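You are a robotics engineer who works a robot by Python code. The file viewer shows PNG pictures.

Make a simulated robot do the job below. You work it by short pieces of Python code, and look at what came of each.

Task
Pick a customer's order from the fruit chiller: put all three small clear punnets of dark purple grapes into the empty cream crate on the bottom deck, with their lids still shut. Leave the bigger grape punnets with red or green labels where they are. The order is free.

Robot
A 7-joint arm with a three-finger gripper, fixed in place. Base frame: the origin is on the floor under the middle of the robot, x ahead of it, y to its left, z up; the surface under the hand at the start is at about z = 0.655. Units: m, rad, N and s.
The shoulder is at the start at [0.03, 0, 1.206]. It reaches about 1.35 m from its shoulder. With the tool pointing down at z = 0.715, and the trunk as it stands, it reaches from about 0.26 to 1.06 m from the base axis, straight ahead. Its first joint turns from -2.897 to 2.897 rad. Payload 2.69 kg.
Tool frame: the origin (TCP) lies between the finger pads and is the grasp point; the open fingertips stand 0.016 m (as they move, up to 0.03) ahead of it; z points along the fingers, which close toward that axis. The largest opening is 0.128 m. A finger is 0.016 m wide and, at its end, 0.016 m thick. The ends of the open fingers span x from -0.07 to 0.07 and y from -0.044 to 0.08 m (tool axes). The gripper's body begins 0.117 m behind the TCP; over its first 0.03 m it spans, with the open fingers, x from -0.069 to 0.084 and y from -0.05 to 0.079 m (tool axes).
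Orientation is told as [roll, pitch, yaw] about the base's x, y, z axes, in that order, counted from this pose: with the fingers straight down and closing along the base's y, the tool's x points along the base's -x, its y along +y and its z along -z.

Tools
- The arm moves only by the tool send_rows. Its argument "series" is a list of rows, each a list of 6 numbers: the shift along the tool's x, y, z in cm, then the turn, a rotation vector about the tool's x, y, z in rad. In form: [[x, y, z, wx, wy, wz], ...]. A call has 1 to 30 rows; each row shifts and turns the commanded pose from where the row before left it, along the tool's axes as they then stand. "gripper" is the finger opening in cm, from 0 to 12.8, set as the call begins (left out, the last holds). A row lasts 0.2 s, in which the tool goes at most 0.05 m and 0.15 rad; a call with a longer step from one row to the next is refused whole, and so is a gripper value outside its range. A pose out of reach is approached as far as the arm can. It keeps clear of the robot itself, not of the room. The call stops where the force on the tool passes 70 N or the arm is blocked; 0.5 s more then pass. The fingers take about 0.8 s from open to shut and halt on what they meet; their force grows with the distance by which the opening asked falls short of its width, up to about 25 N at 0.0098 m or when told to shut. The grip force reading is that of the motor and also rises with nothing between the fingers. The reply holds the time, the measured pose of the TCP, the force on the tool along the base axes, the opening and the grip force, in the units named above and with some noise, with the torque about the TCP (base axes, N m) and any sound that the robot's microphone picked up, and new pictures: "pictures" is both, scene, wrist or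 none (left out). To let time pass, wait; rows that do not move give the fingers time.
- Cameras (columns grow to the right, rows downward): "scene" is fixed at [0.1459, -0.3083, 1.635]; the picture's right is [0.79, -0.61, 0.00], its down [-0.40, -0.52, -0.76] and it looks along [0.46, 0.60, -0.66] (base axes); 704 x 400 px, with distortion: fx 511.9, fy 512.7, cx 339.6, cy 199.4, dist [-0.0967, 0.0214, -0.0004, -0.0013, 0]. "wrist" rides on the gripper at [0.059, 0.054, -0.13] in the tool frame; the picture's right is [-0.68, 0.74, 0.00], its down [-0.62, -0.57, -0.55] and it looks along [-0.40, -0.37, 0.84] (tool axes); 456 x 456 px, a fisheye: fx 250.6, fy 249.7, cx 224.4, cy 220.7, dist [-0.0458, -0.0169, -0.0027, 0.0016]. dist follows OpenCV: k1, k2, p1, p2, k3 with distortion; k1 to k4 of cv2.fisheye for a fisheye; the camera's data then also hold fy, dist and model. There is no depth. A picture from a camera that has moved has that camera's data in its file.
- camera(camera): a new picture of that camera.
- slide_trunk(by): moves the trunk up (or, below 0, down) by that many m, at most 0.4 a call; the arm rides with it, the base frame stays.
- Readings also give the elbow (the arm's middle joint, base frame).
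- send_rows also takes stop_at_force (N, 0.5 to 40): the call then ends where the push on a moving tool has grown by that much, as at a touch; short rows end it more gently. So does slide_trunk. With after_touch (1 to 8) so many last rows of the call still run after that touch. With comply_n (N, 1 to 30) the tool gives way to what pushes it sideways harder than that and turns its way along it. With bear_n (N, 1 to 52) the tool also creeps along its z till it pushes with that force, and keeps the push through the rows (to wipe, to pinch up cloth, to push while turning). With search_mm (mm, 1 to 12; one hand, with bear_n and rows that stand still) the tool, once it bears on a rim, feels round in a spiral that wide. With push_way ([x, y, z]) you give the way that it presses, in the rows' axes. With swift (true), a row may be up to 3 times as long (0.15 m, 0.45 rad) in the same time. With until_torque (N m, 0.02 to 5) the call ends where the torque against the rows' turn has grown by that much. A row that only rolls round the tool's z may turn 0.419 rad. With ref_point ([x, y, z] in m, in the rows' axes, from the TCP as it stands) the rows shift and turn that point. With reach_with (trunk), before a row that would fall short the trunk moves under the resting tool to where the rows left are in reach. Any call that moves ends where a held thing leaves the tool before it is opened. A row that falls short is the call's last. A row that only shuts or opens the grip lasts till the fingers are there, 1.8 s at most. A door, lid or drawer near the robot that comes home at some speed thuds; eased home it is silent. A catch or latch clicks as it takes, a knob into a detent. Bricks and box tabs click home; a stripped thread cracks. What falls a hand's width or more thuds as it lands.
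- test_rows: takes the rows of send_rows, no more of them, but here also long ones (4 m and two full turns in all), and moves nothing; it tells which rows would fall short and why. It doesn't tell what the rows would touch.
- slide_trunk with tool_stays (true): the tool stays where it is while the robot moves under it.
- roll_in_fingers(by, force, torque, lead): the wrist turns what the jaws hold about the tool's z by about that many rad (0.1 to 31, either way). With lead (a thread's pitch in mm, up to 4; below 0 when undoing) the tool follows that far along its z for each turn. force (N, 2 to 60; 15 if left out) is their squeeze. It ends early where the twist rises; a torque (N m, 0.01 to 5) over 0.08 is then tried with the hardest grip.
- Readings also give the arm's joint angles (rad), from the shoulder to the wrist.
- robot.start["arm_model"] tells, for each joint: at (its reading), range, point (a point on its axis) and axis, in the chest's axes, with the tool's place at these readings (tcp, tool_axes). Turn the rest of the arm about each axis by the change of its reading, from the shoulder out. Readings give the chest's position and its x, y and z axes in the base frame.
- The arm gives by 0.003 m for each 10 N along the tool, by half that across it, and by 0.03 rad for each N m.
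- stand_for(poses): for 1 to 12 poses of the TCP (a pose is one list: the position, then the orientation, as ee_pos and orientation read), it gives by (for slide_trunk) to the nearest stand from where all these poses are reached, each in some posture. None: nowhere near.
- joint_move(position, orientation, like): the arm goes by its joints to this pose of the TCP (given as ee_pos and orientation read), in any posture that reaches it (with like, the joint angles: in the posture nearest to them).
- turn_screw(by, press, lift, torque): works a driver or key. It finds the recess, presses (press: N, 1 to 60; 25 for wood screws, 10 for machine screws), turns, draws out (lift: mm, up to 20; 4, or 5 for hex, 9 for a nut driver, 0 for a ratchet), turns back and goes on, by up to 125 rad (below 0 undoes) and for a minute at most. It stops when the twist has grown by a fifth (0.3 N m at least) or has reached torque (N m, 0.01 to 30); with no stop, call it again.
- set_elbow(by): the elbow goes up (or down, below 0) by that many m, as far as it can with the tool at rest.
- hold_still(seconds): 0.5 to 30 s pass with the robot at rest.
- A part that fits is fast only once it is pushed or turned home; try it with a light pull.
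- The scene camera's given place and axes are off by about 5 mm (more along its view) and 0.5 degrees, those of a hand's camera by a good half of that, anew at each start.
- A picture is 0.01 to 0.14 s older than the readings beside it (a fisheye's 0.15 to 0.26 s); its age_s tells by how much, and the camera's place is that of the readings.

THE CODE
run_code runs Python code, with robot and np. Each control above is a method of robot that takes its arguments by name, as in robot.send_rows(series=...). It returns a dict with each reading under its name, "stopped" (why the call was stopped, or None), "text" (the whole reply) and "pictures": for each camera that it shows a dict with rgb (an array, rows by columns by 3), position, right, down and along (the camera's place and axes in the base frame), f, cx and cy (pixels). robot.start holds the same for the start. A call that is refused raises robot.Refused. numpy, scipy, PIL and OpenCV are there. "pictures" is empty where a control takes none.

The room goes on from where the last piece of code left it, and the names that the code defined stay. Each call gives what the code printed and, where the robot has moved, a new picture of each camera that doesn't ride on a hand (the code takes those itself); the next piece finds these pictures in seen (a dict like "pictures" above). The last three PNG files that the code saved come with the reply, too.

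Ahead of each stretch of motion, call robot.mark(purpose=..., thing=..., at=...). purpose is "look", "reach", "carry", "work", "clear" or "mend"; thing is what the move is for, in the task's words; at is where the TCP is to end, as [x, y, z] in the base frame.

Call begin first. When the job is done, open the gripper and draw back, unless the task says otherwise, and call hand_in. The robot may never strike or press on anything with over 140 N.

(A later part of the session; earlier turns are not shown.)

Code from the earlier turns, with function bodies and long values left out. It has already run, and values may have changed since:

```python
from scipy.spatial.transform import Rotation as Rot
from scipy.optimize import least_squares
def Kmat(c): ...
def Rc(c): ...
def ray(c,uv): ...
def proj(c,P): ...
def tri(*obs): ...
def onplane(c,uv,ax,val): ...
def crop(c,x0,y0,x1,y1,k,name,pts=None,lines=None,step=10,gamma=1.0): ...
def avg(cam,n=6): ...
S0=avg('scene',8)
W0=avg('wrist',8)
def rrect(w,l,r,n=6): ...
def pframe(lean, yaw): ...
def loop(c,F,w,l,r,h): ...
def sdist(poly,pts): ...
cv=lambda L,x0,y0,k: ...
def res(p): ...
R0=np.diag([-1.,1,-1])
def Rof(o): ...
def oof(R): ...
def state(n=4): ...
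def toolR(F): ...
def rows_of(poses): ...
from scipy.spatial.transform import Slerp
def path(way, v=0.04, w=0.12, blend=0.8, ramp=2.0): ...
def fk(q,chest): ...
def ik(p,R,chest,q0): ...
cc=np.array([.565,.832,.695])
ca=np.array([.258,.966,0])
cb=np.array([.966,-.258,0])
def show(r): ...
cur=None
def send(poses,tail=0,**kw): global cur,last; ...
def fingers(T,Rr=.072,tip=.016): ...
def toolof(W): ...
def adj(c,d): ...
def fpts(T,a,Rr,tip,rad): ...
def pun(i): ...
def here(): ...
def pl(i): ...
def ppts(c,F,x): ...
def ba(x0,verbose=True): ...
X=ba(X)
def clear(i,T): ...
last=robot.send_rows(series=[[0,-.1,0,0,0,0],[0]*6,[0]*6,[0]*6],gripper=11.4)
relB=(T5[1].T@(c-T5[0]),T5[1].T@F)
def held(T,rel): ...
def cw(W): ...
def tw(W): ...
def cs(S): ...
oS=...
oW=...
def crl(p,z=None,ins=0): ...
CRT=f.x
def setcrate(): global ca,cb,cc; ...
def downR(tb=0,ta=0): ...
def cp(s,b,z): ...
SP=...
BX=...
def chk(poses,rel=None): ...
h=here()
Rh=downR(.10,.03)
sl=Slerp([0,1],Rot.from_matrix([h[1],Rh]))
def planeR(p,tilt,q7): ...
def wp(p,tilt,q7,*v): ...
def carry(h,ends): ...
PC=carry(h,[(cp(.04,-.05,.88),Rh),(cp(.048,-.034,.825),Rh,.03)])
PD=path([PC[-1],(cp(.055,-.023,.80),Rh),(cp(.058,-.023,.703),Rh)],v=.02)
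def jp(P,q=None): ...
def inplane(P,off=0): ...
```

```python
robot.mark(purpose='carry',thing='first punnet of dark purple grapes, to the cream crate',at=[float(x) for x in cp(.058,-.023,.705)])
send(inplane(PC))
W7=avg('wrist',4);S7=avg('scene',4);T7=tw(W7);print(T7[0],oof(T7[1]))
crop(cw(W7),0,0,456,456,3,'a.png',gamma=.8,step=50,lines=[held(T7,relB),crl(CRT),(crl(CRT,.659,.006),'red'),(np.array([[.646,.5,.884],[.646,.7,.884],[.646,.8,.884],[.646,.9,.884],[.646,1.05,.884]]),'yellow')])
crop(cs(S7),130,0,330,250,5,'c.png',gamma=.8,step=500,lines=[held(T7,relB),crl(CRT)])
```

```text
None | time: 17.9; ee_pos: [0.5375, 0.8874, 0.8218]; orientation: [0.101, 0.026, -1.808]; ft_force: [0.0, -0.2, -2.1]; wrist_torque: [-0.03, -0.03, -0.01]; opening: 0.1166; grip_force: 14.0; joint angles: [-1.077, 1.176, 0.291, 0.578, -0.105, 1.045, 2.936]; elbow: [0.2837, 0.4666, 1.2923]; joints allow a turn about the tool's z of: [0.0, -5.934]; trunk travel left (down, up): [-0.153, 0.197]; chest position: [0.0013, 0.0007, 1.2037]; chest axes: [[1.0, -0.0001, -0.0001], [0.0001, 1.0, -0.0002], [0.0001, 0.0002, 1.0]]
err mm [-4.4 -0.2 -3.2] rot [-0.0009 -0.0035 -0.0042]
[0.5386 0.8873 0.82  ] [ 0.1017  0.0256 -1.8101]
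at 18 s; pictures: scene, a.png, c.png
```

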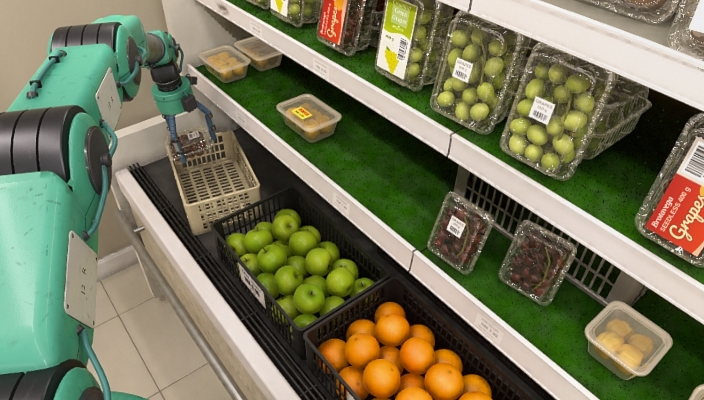

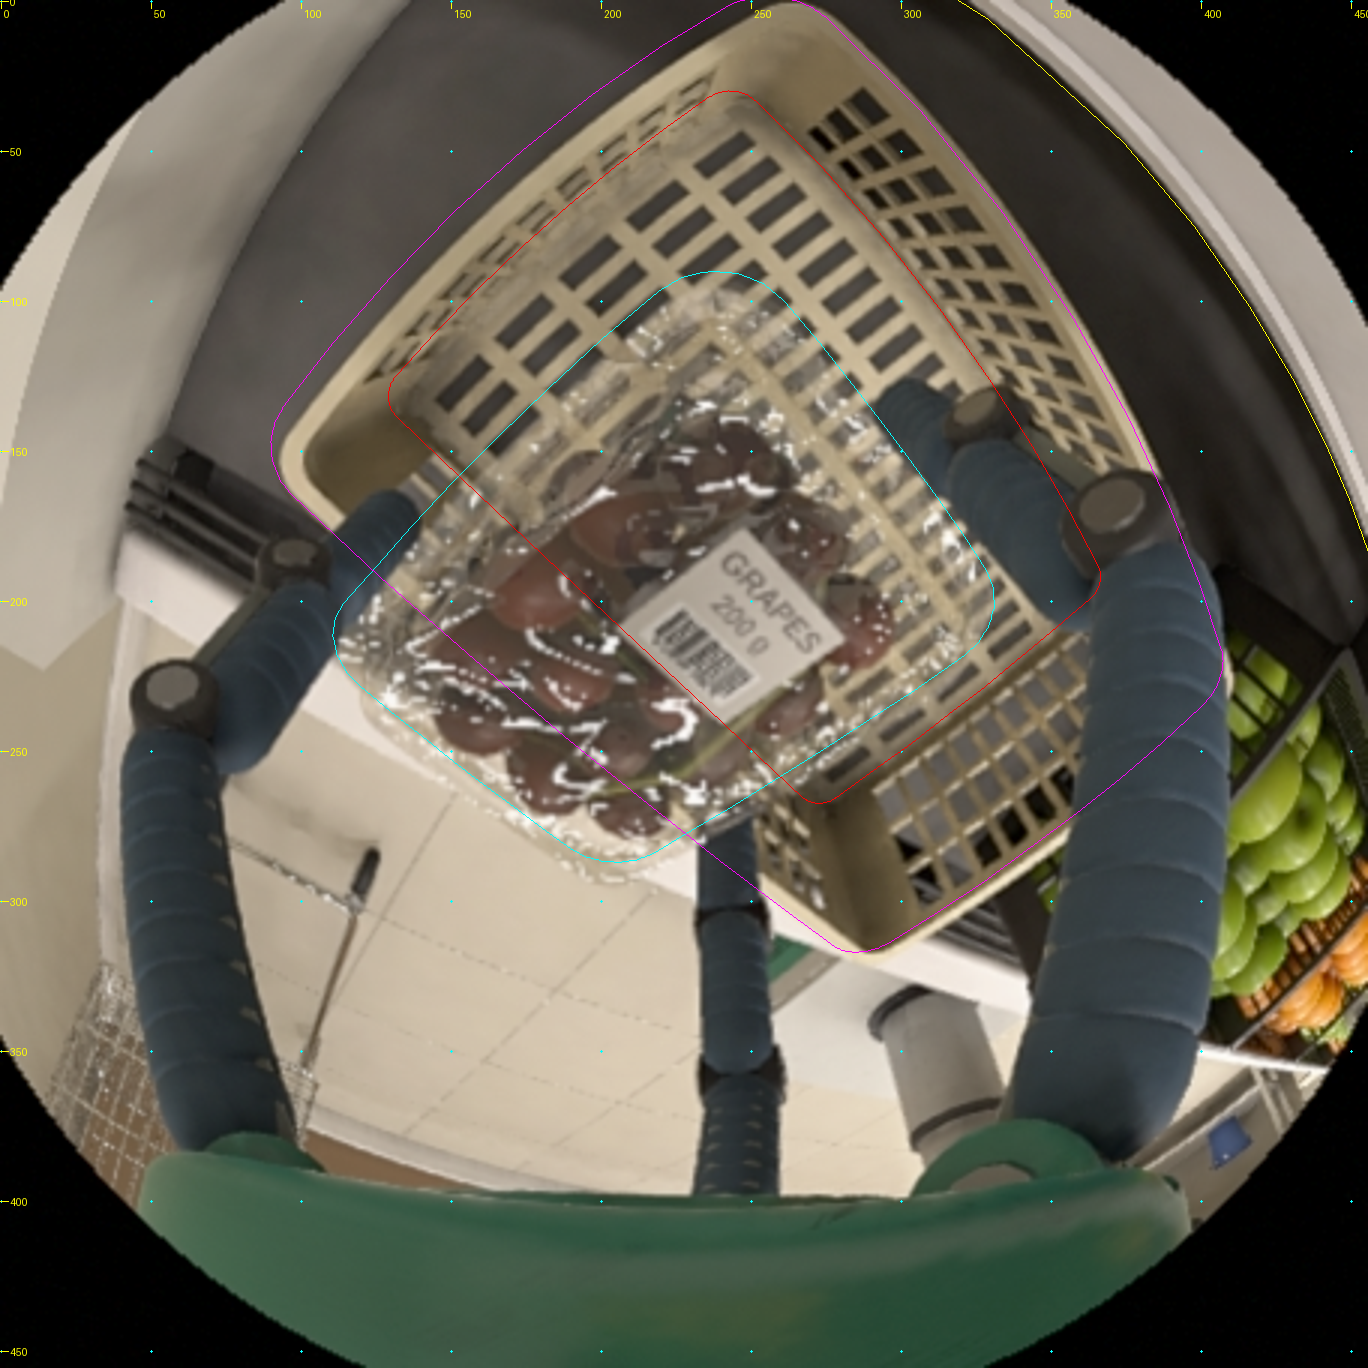

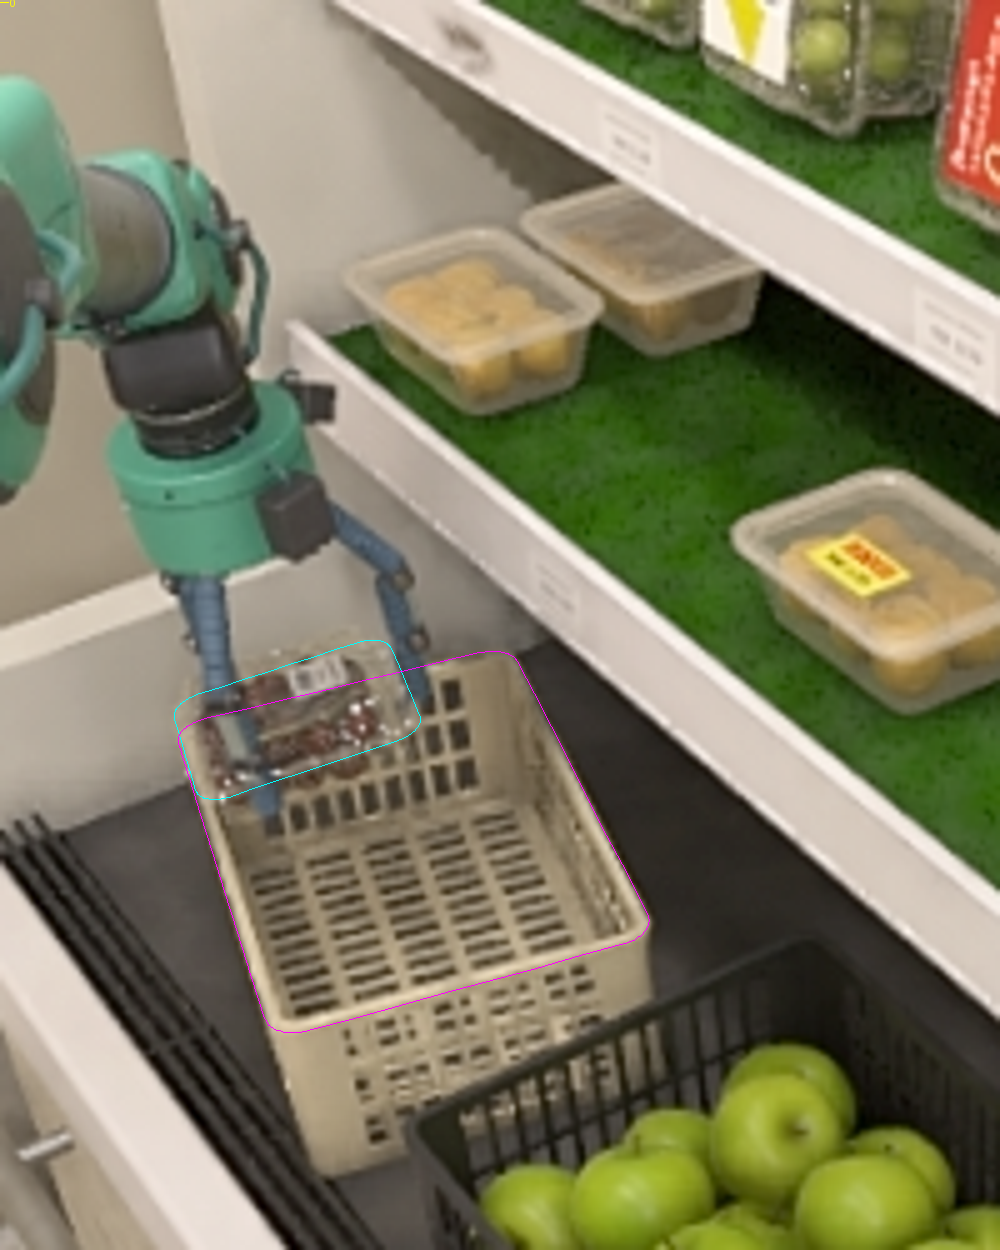

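```python
o7=cv([(280,462),(300,415),(400,298),(500,200),(600,115),(700,42),(790,2),(835,20),(900,95),(1000,228),(1080,358),(1125,450),(305,505),(800,915),(865,955),(900,945),(1000,880),(1050,842)],0,0,3)
f=least_squares(lambda p:np.r_[(sdist(proj(cs(S0),crl(p)),oS)-.3),(sdist(proj(adj(adj(W0,X[35:41]),X[6:12]),crl(p)),oW)-.3),sdist(proj(cw(W7),crl(p)),o7)-.3],CRT,x_scale=.01);print(f.x,f.fun.round(1))
def dens(L,n=10): return np.concatenate([np.linspace(L[i],L[i+1],n,endpoint=False) for i in range(len(L)-1)])
f=least_squares(lambda p:np.r_[(sdist(proj(cs(S0),dens(crl(p))),oS)-.3),(sdist(proj(adj(adj(W0,X[35:41]),X[6:12]),dens(crl(p))),oW)-.3),sdist(proj(cw(W7),dens(crl(p))),o7)-.3],CRT,x_scale=.01);print(f.x,f.fun.round(1))
CRT=f.x;setcrate()
crop(cw(W7),0,0,456,456,3,'a.png',gamma=.8,step=50,lines=[crl(CRT),(crl(CRT,None,.007),'cyan'),(crl(CRT,.659,.007),'red')])
for uv in cv([(985,0),(1130,135),(1250,290),(1340,450)],0,0,3): print(onplane(cw(W7),uv,2,.884))
```

```text
[ 0.5649  0.8288  0.7606 -0.2391  0.2141  0.3105  0.0326] [ 0.3  0.1 -1.1 -0.8  0.3 -0.1 -2.2 -2.2 -0.7  0.1 -0.8 -0.8  0.5 -0.1 -0.8 -0.9  2.1  1.9  0.6  1.1  0.1  1.4  1.3  0.3  0.2  1.   0.3 -2.  -2.3
 -1.4 -1.1  2.8 -2.4  0.3  2.3  1.1 -3.2  0.8 -1.1 -2.9  2.9  3.5  0.7 -1.2 -2.3  0.6 -0.5  0.8  0.8]
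[ 0.5616  0.8292  0.7603 -0.2472  0.2021  0.3025  0.0115] [ 0.1 -0.4 -0.3  0.1  0.5  0.6  0.7  1.1  1.   0.  -0.   0.  -0.3 -0.8  0.1  0.2  0.1  0.4  0.5  0.7  0.6  0.8  1.   0.6  0.5  1.2  0.9  1.   1.
 -0.4  0.  -0.6 -0.3 -0.5 -0.8 -0.3  0.9  1.3  3.2  0.7 -1.6 -2.5 -3.6  1.  -1.5 -1.5  0.5  0.7  0.1]
[0.6487 0.9233 0.884 ]
[0.6481 0.8999 0.884 ]
[0.648  0.8728 0.884 ]
[0.649  0.8382 0.884 ]
at 18 s; pictures: a.png
```

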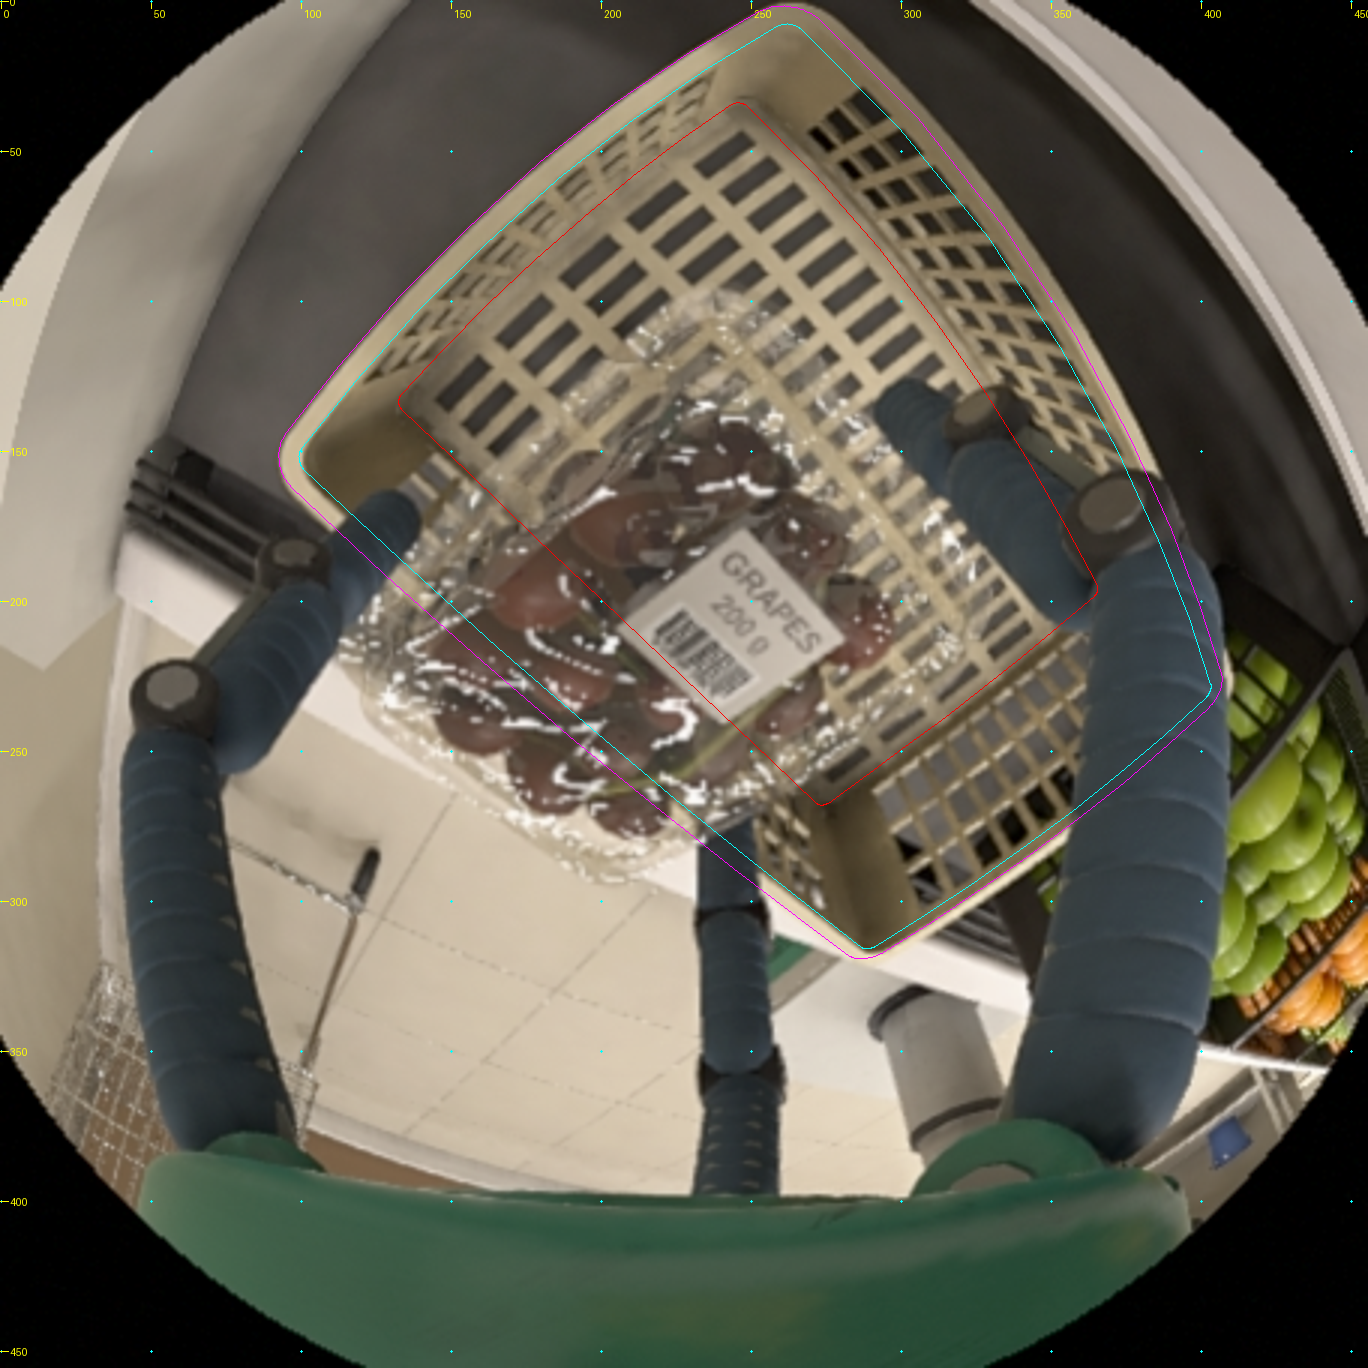

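```python
def now(): return tw(robot.camera(camera='wrist')['pictures']['wrist'])
h=now();Rh=downR(.10,.03);Rl=downR(.07,.02)
PD=path([h,(cp(.055,-.019,.803),Rh),(cp(.056,-.018,.722),downR(.09,.025))],v=.022,blend=.6);chk(PD,relB)
PE=path([PD[-1],(cp(.056,-.018,.696),Rl)],v=.005,blend=.3);chk(PE,relB)
t=robot.test_rows(series=rows_of(PD+PE[1:]))['text'];print(t)
if t.startswith('every'):
    send(PD);print(now()[0]-cur[0])
    if not last['stopped'] and last['ft_force'][2]<0: send(PE,stop_at_force=2.5)
W8=avg('wrist',4);S8=avg('scene',4);T8=tw(W8);print(T8[0],oof(T8[1]),(T8[0]-cc)@ca,(T8[0]-cc)@cb)
crop(cw(W8),0,0,456,456,3,'a.png',gamma=.8,step=50,lines=[held(T8,relB),crl(CRT),(crl(CRT,.659,.007),'red')])
crop(cs(S8),130,0,330,250,5,'c.png',gamma=.8,step=500,lines=[held(T8,relB),crl(CRT)])
```

```text
7 rows {'shelf1': (10.7, 'cam', 5), 'lip1': (12.7, 'cam', 5), 'front': (7.5, 'punnet', 3), 'back': (20.7, 'knuckle90', 6), 'far': (6.6, 'knuckle330', 6)}
7 rows {'shelf1': (14.2, 'cam', 0), 'lip1': (15.9, 'cam', 0), 'front': (7.9, 'punnet', 6), 'back': (20.3, 'knuckle90', 5), 'far': (6.1, 'knuckle330', 6)}
every row is in reach
None | time: 19.8; ee_pos: [0.5578, 0.8867, 0.725]; orientation: [0.086, 0.03, -1.818]; ft_force: [0.7, 0.2, -2.2]; wrist_torque: [-0.01, 0.0, -0.01]; opening: 0.1166; grip_force: 14.6; joint angles: [-1.056, 1.384, 0.222, 0.449, -0.089, 1.038, 2.916]; elbow: [0.2983, 0.4735, 1.2034]; joints allow a turn about the tool's z of: [0.0, -5.934]; trunk travel left (down, up): [-0.151, 0.199]; chest position: [0.0013, 0.0008, 1.2037]; chest axes: [[1.0, -0.0001, -0.0001], [0.0001, 1.0, -0.0003], [0.0001, 0.0003, 1.0]]
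err mm [-0.  -1.2  3. ] rot [0.004  0.0049 0.0016]
[-0.0009 -0.0019  0.0012]
stopped in row 7: the force on the tool changed by as much as was asked; the commanded pose now lies on the row's line, as far along as the tool got | time: 21.9; ee_pos: [0.5575, 0.888, 0.7041]; orientation: [0.069, 0.02, -1.817]; ft_force: [0.6, -0.1, -2.1]; wrist_torque: [0.0, 0.04, 0.03]; opening: 0.1166; grip_force: 13.6; joint angles: [-1.051, 1.466, 0.173, 0.393, -0.066, 1.073, 2.899]; elbow: [0.3037, 0.4728, 1.1699]; joints allow a turn about the tool's z of: [0.0, -5.76]; trunk travel left (down, up): [-0.151, 0.199]; chest position: [0.0013, 0.0007, 1.2036]; chest axes: [[1.0, -0.0001, -0.0001], [0.0001, 1.0, -0.0002], [0.0001, 0.0002, 1.0]]; stopped in row 7: the force on the tool changed by as much as was asked; the commanded pose now lies on the row's line, as far along as the tool got
err mm [-0.3  0.1  8.1] rot [ 0.001   0.     -0.0003]
[0.5576 0.8882 0.7023] [ 0.067   0.0202 -1.815 ] 0.056293354844270886 -0.01835195129550658
at 22 s; pictures: scene, a.png, c.png
```

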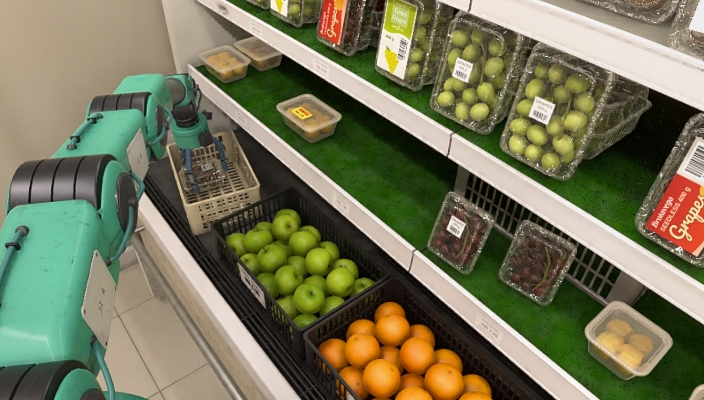

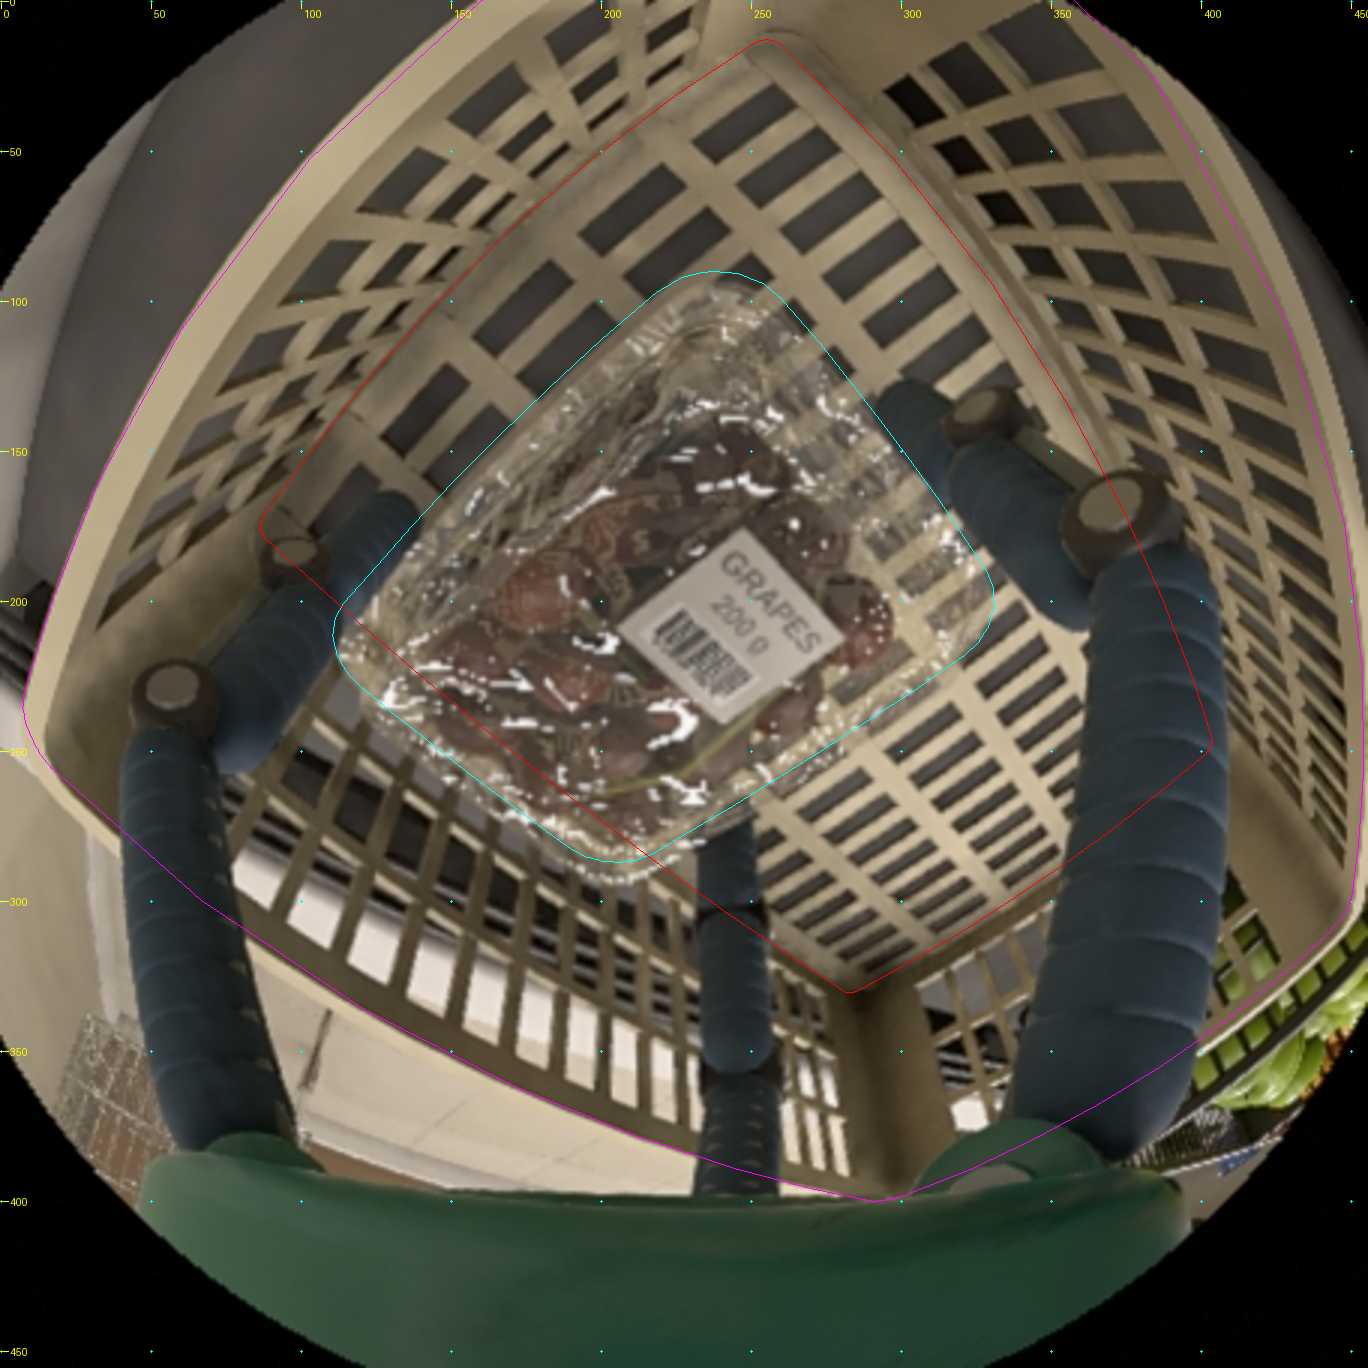

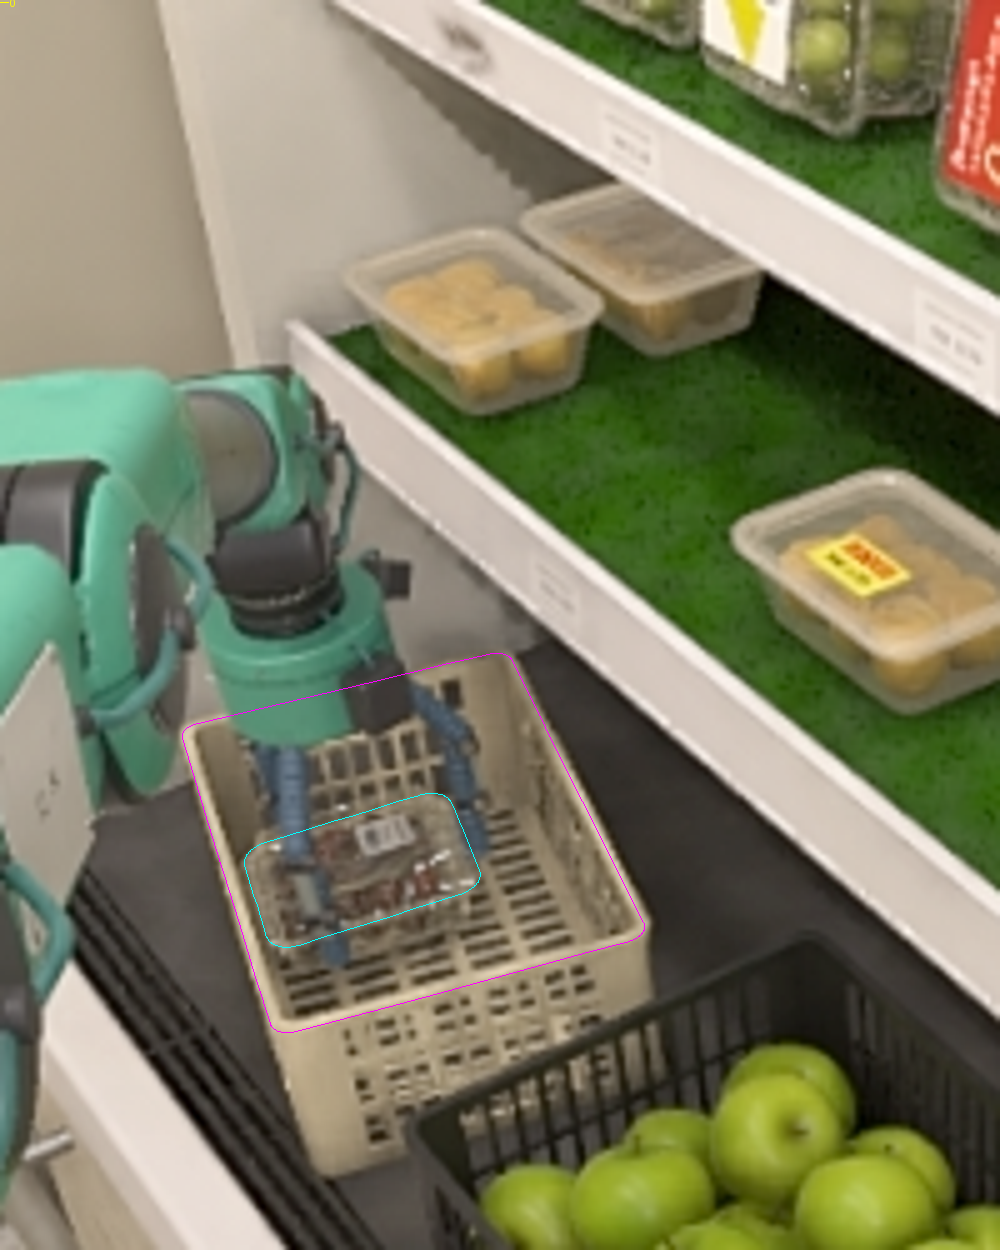

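```python
h=now();d=(h[0]+[0,0,-.0015],h[1])
PU=[h,d,d,d]+path([d,(cp(.055,-.021,.745),downR(.10,.03),.018),(cp(.052,-.028,.80),Rh,.03),(cp(.03,-.05,.87),Rh)],v=.04,blend=.6)[1:];chk(PU)
robot.mark(purpose='clear',thing='first punnet, in the cream crate',at=[float(x) for x in PU[-1][0]])
send(PU,gripper=12.8)
W9=avg('wrist',4);S9=avg('scene',8);T9=tw(W9)
crop(cw(W9),0,0,456,456,3,'a.png',gamma=.8,step=50,lines=[held(T8,relB),crl(CRT),(crl(CRT,.659,.007),'red')])
crop(cs(S9),415,180,590,320,7,'b.png',gamma=.8,step=500,lines=[pl(0),pl(2)])
crop(cs(S9),150,115,290,245,8,'c.png',gamma=.8,step=500)
```

```text
12 rows {'shelf1': (13.1, 'cam', 6), 'lip1': (15.1, 'cam', 6), 'front': (18.0, 'knuckle210', 5), 'back': (20.6, 'knuckle90', 3), 'far': (6.0, 'knuckle330', 3)}
None | time: 25.4; ee_pos: [0.5182, 0.8703, 0.8735]; orientation: [0.102, 0.031, -1.815]; ft_force: [-0.5, -0.1, -0.6]; wrist_torque: [0.01, 0.0, 0.0]; opening: 0.128; grip_force: 0.1; joint angles: [-1.084, 1.026, 0.34, 0.707, -0.105, 1.014, 2.953]; elbow: [0.2719, 0.4562, 1.3587]; joints allow a turn about the tool's z of: [0.0, -5.934]; trunk travel left (down, up): [-0.151, 0.199]; chest position: [0.0012, 0.0006, 1.2037]; chest axes: [[1.0, -0.0001, 0.0], [0.0001, 1.0, -0.0001], [0.0, 0.0001, 1.0]]
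err mm [-2.2 -0.2  3.5] rot [-0.0019  0.0012 -0.0013]
at 25 s; pictures: scene, a.png, b.png, c.png
```

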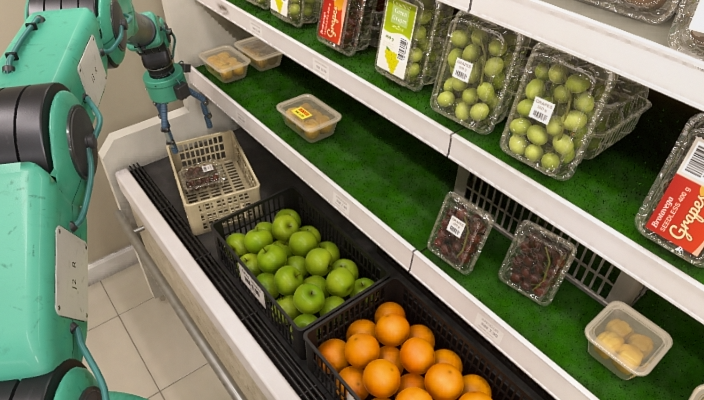

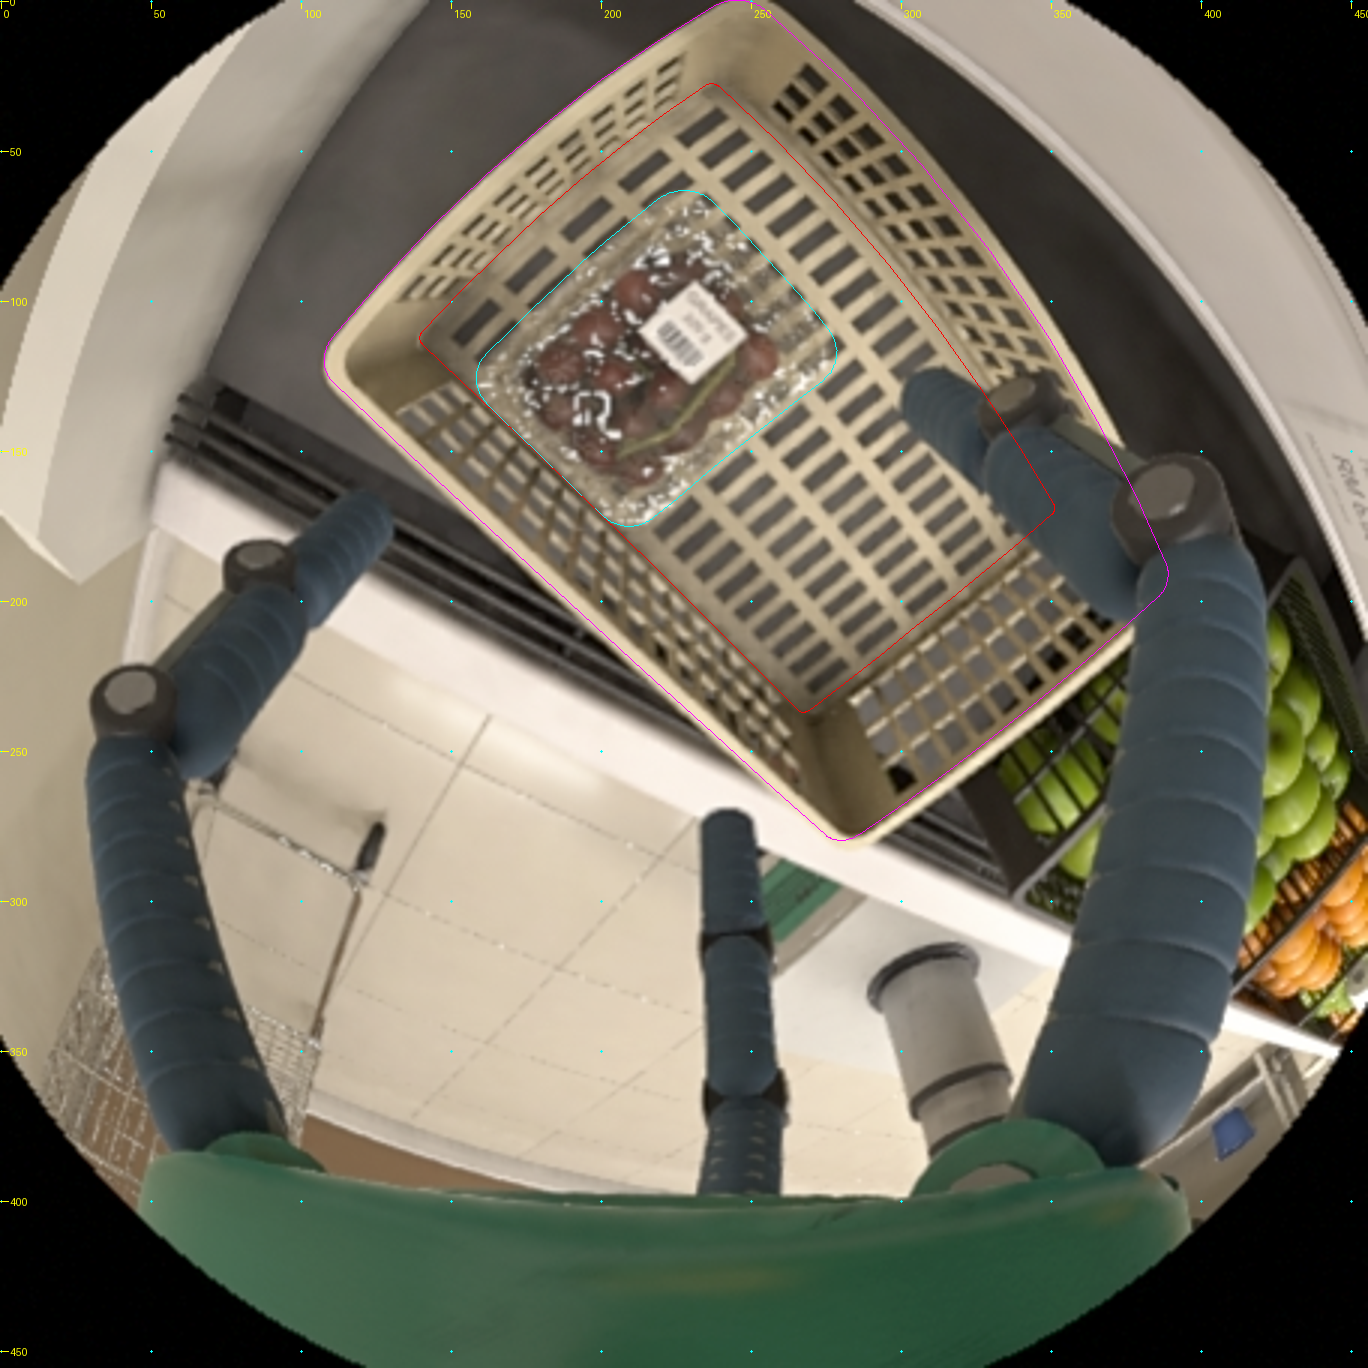

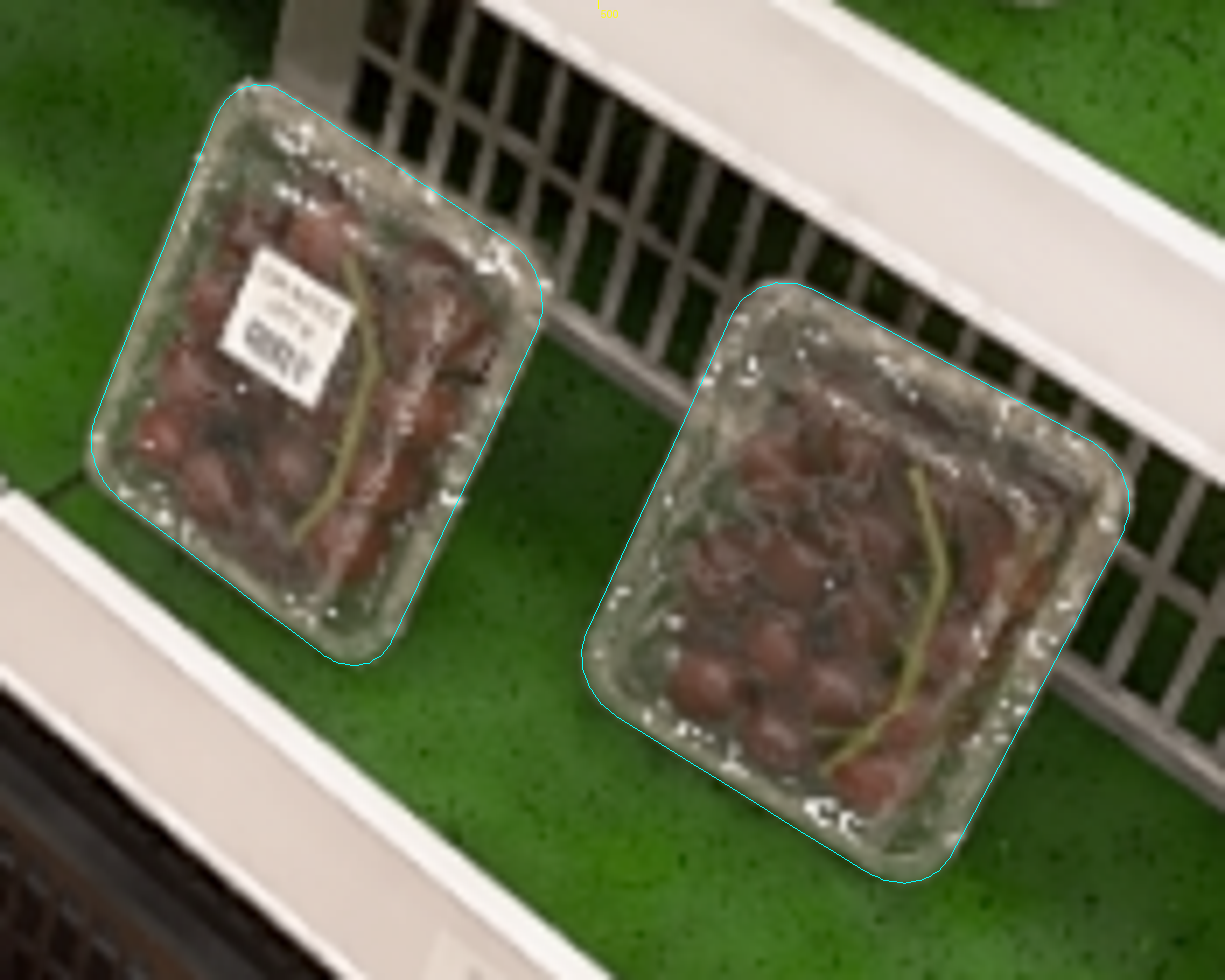

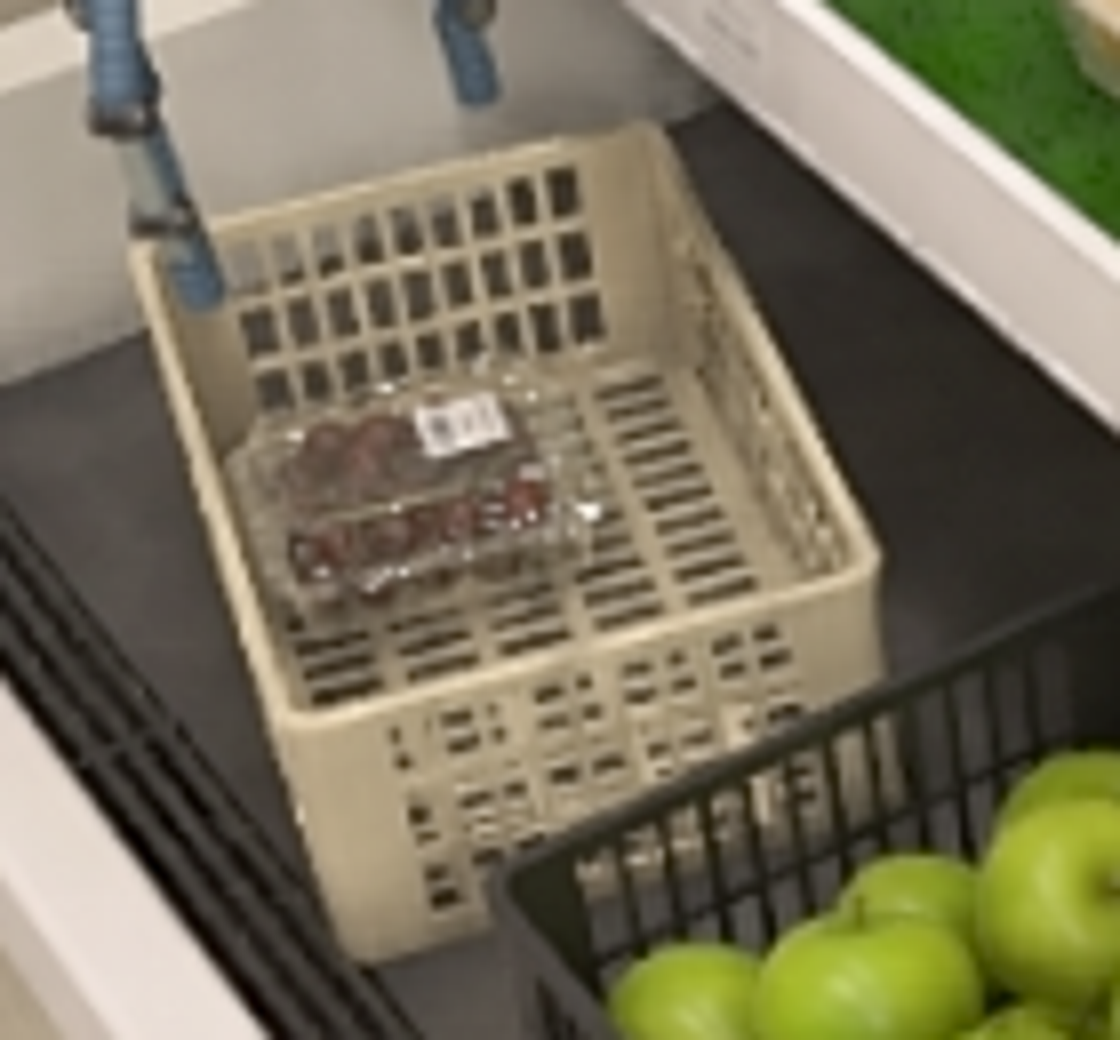

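```python
cA,_=pun(0);cA=cA+[.0005,.0005,0];FA=pframe(.335,.045);RA=toolR(FA)
def back(h,c,F,mid):
    R=toolR(F)
    return inplane(path([h,wp([.495,.68,.94],.18,2.68),wp([.505,.45,.985],.5,2.3),mid,(c+F[:,2]*.125+F[:,1]*.005,R),(c+F[:,2]*.034+F[:,1]*.0045,R,.028)],v=.049,w=.125,blend=.8))
h=now();PB=back(h,cA,FA,wp([.54,.24,1.02],.87,1.9));chk(PB)
ok=[robot.test_rows(series=rows_of(PB))['text']];print(ok)
if ok[0].startswith('every'):
    robot.mark(purpose='reach',thing='left punnet of dark purple grapes',at=[float(x) for x in cA+FA[:,1]*.003])
    send(PB)
    W10=avg('wrist',6);S10=avg('scene',4);T10=tw(W10);clear(0,T10)
    crop(cw(W10),90,70,350,320,5,'a.png',gamma=.8,step=500,lines=[pl(0)])
    crop(cw(W10),0,0,456,456,3,'b.png',gamma=.8,step=500,lines=[pl(2)])
    crop(cs(S10),380,160,550,320,7,'c.png',gamma=.8,step=500,lines=fingers(T10))
```

```text
24 rows {'shelf1': (31.5, 'tip210', 23), 'lip1': (15.7, 'knuckle330', 23), 'shelf2': (37.9, 'knuckle90', 22)}
['every row is in reach']
None | time: 32.5; ee_pos: [0.6826, 0.0779, 0.9998]; orientation: [1.244, 0.003, -1.524]; ft_force: [0.3, 0.7, -0.5]; wrist_torque: [-0.06, 0.03, 0.0]; opening: 0.128; grip_force: 0.0; joint angles: [-0.168, -0.363, 1.457, 1.679, 0.15, -0.88, 1.517]; elbow: [0.1943, 0.0262, 1.5482]; joints allow a turn about the tool's z of: [1.396, -4.538]; trunk travel left (down, up): [-0.151, 0.199]; chest position: [0.0012, 0.0005, 1.2037]; chest axes: [[1.0, -0.0001, 0.0], [0.0001, 1.0, -0.0001], [0.0, 0.0001, 1.0]]
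err mm [ 1.   1.6 -0.7] rot [-0.0082  0.0027  0.0023]
0 90 tip in punnet (right,up,out) mm [-1.4 75.4 16.2] gap 3.1
0 210 tip in punnet (right,up,out) mm [ 61.6 -32.8  15.3] gap 1.4
0 330 tip in punnet (right,up,out) mm [-63.6 -33.2  17.3] gap 3.5
at 33 s; pictures: scene, a.png, b.png, c.png
```

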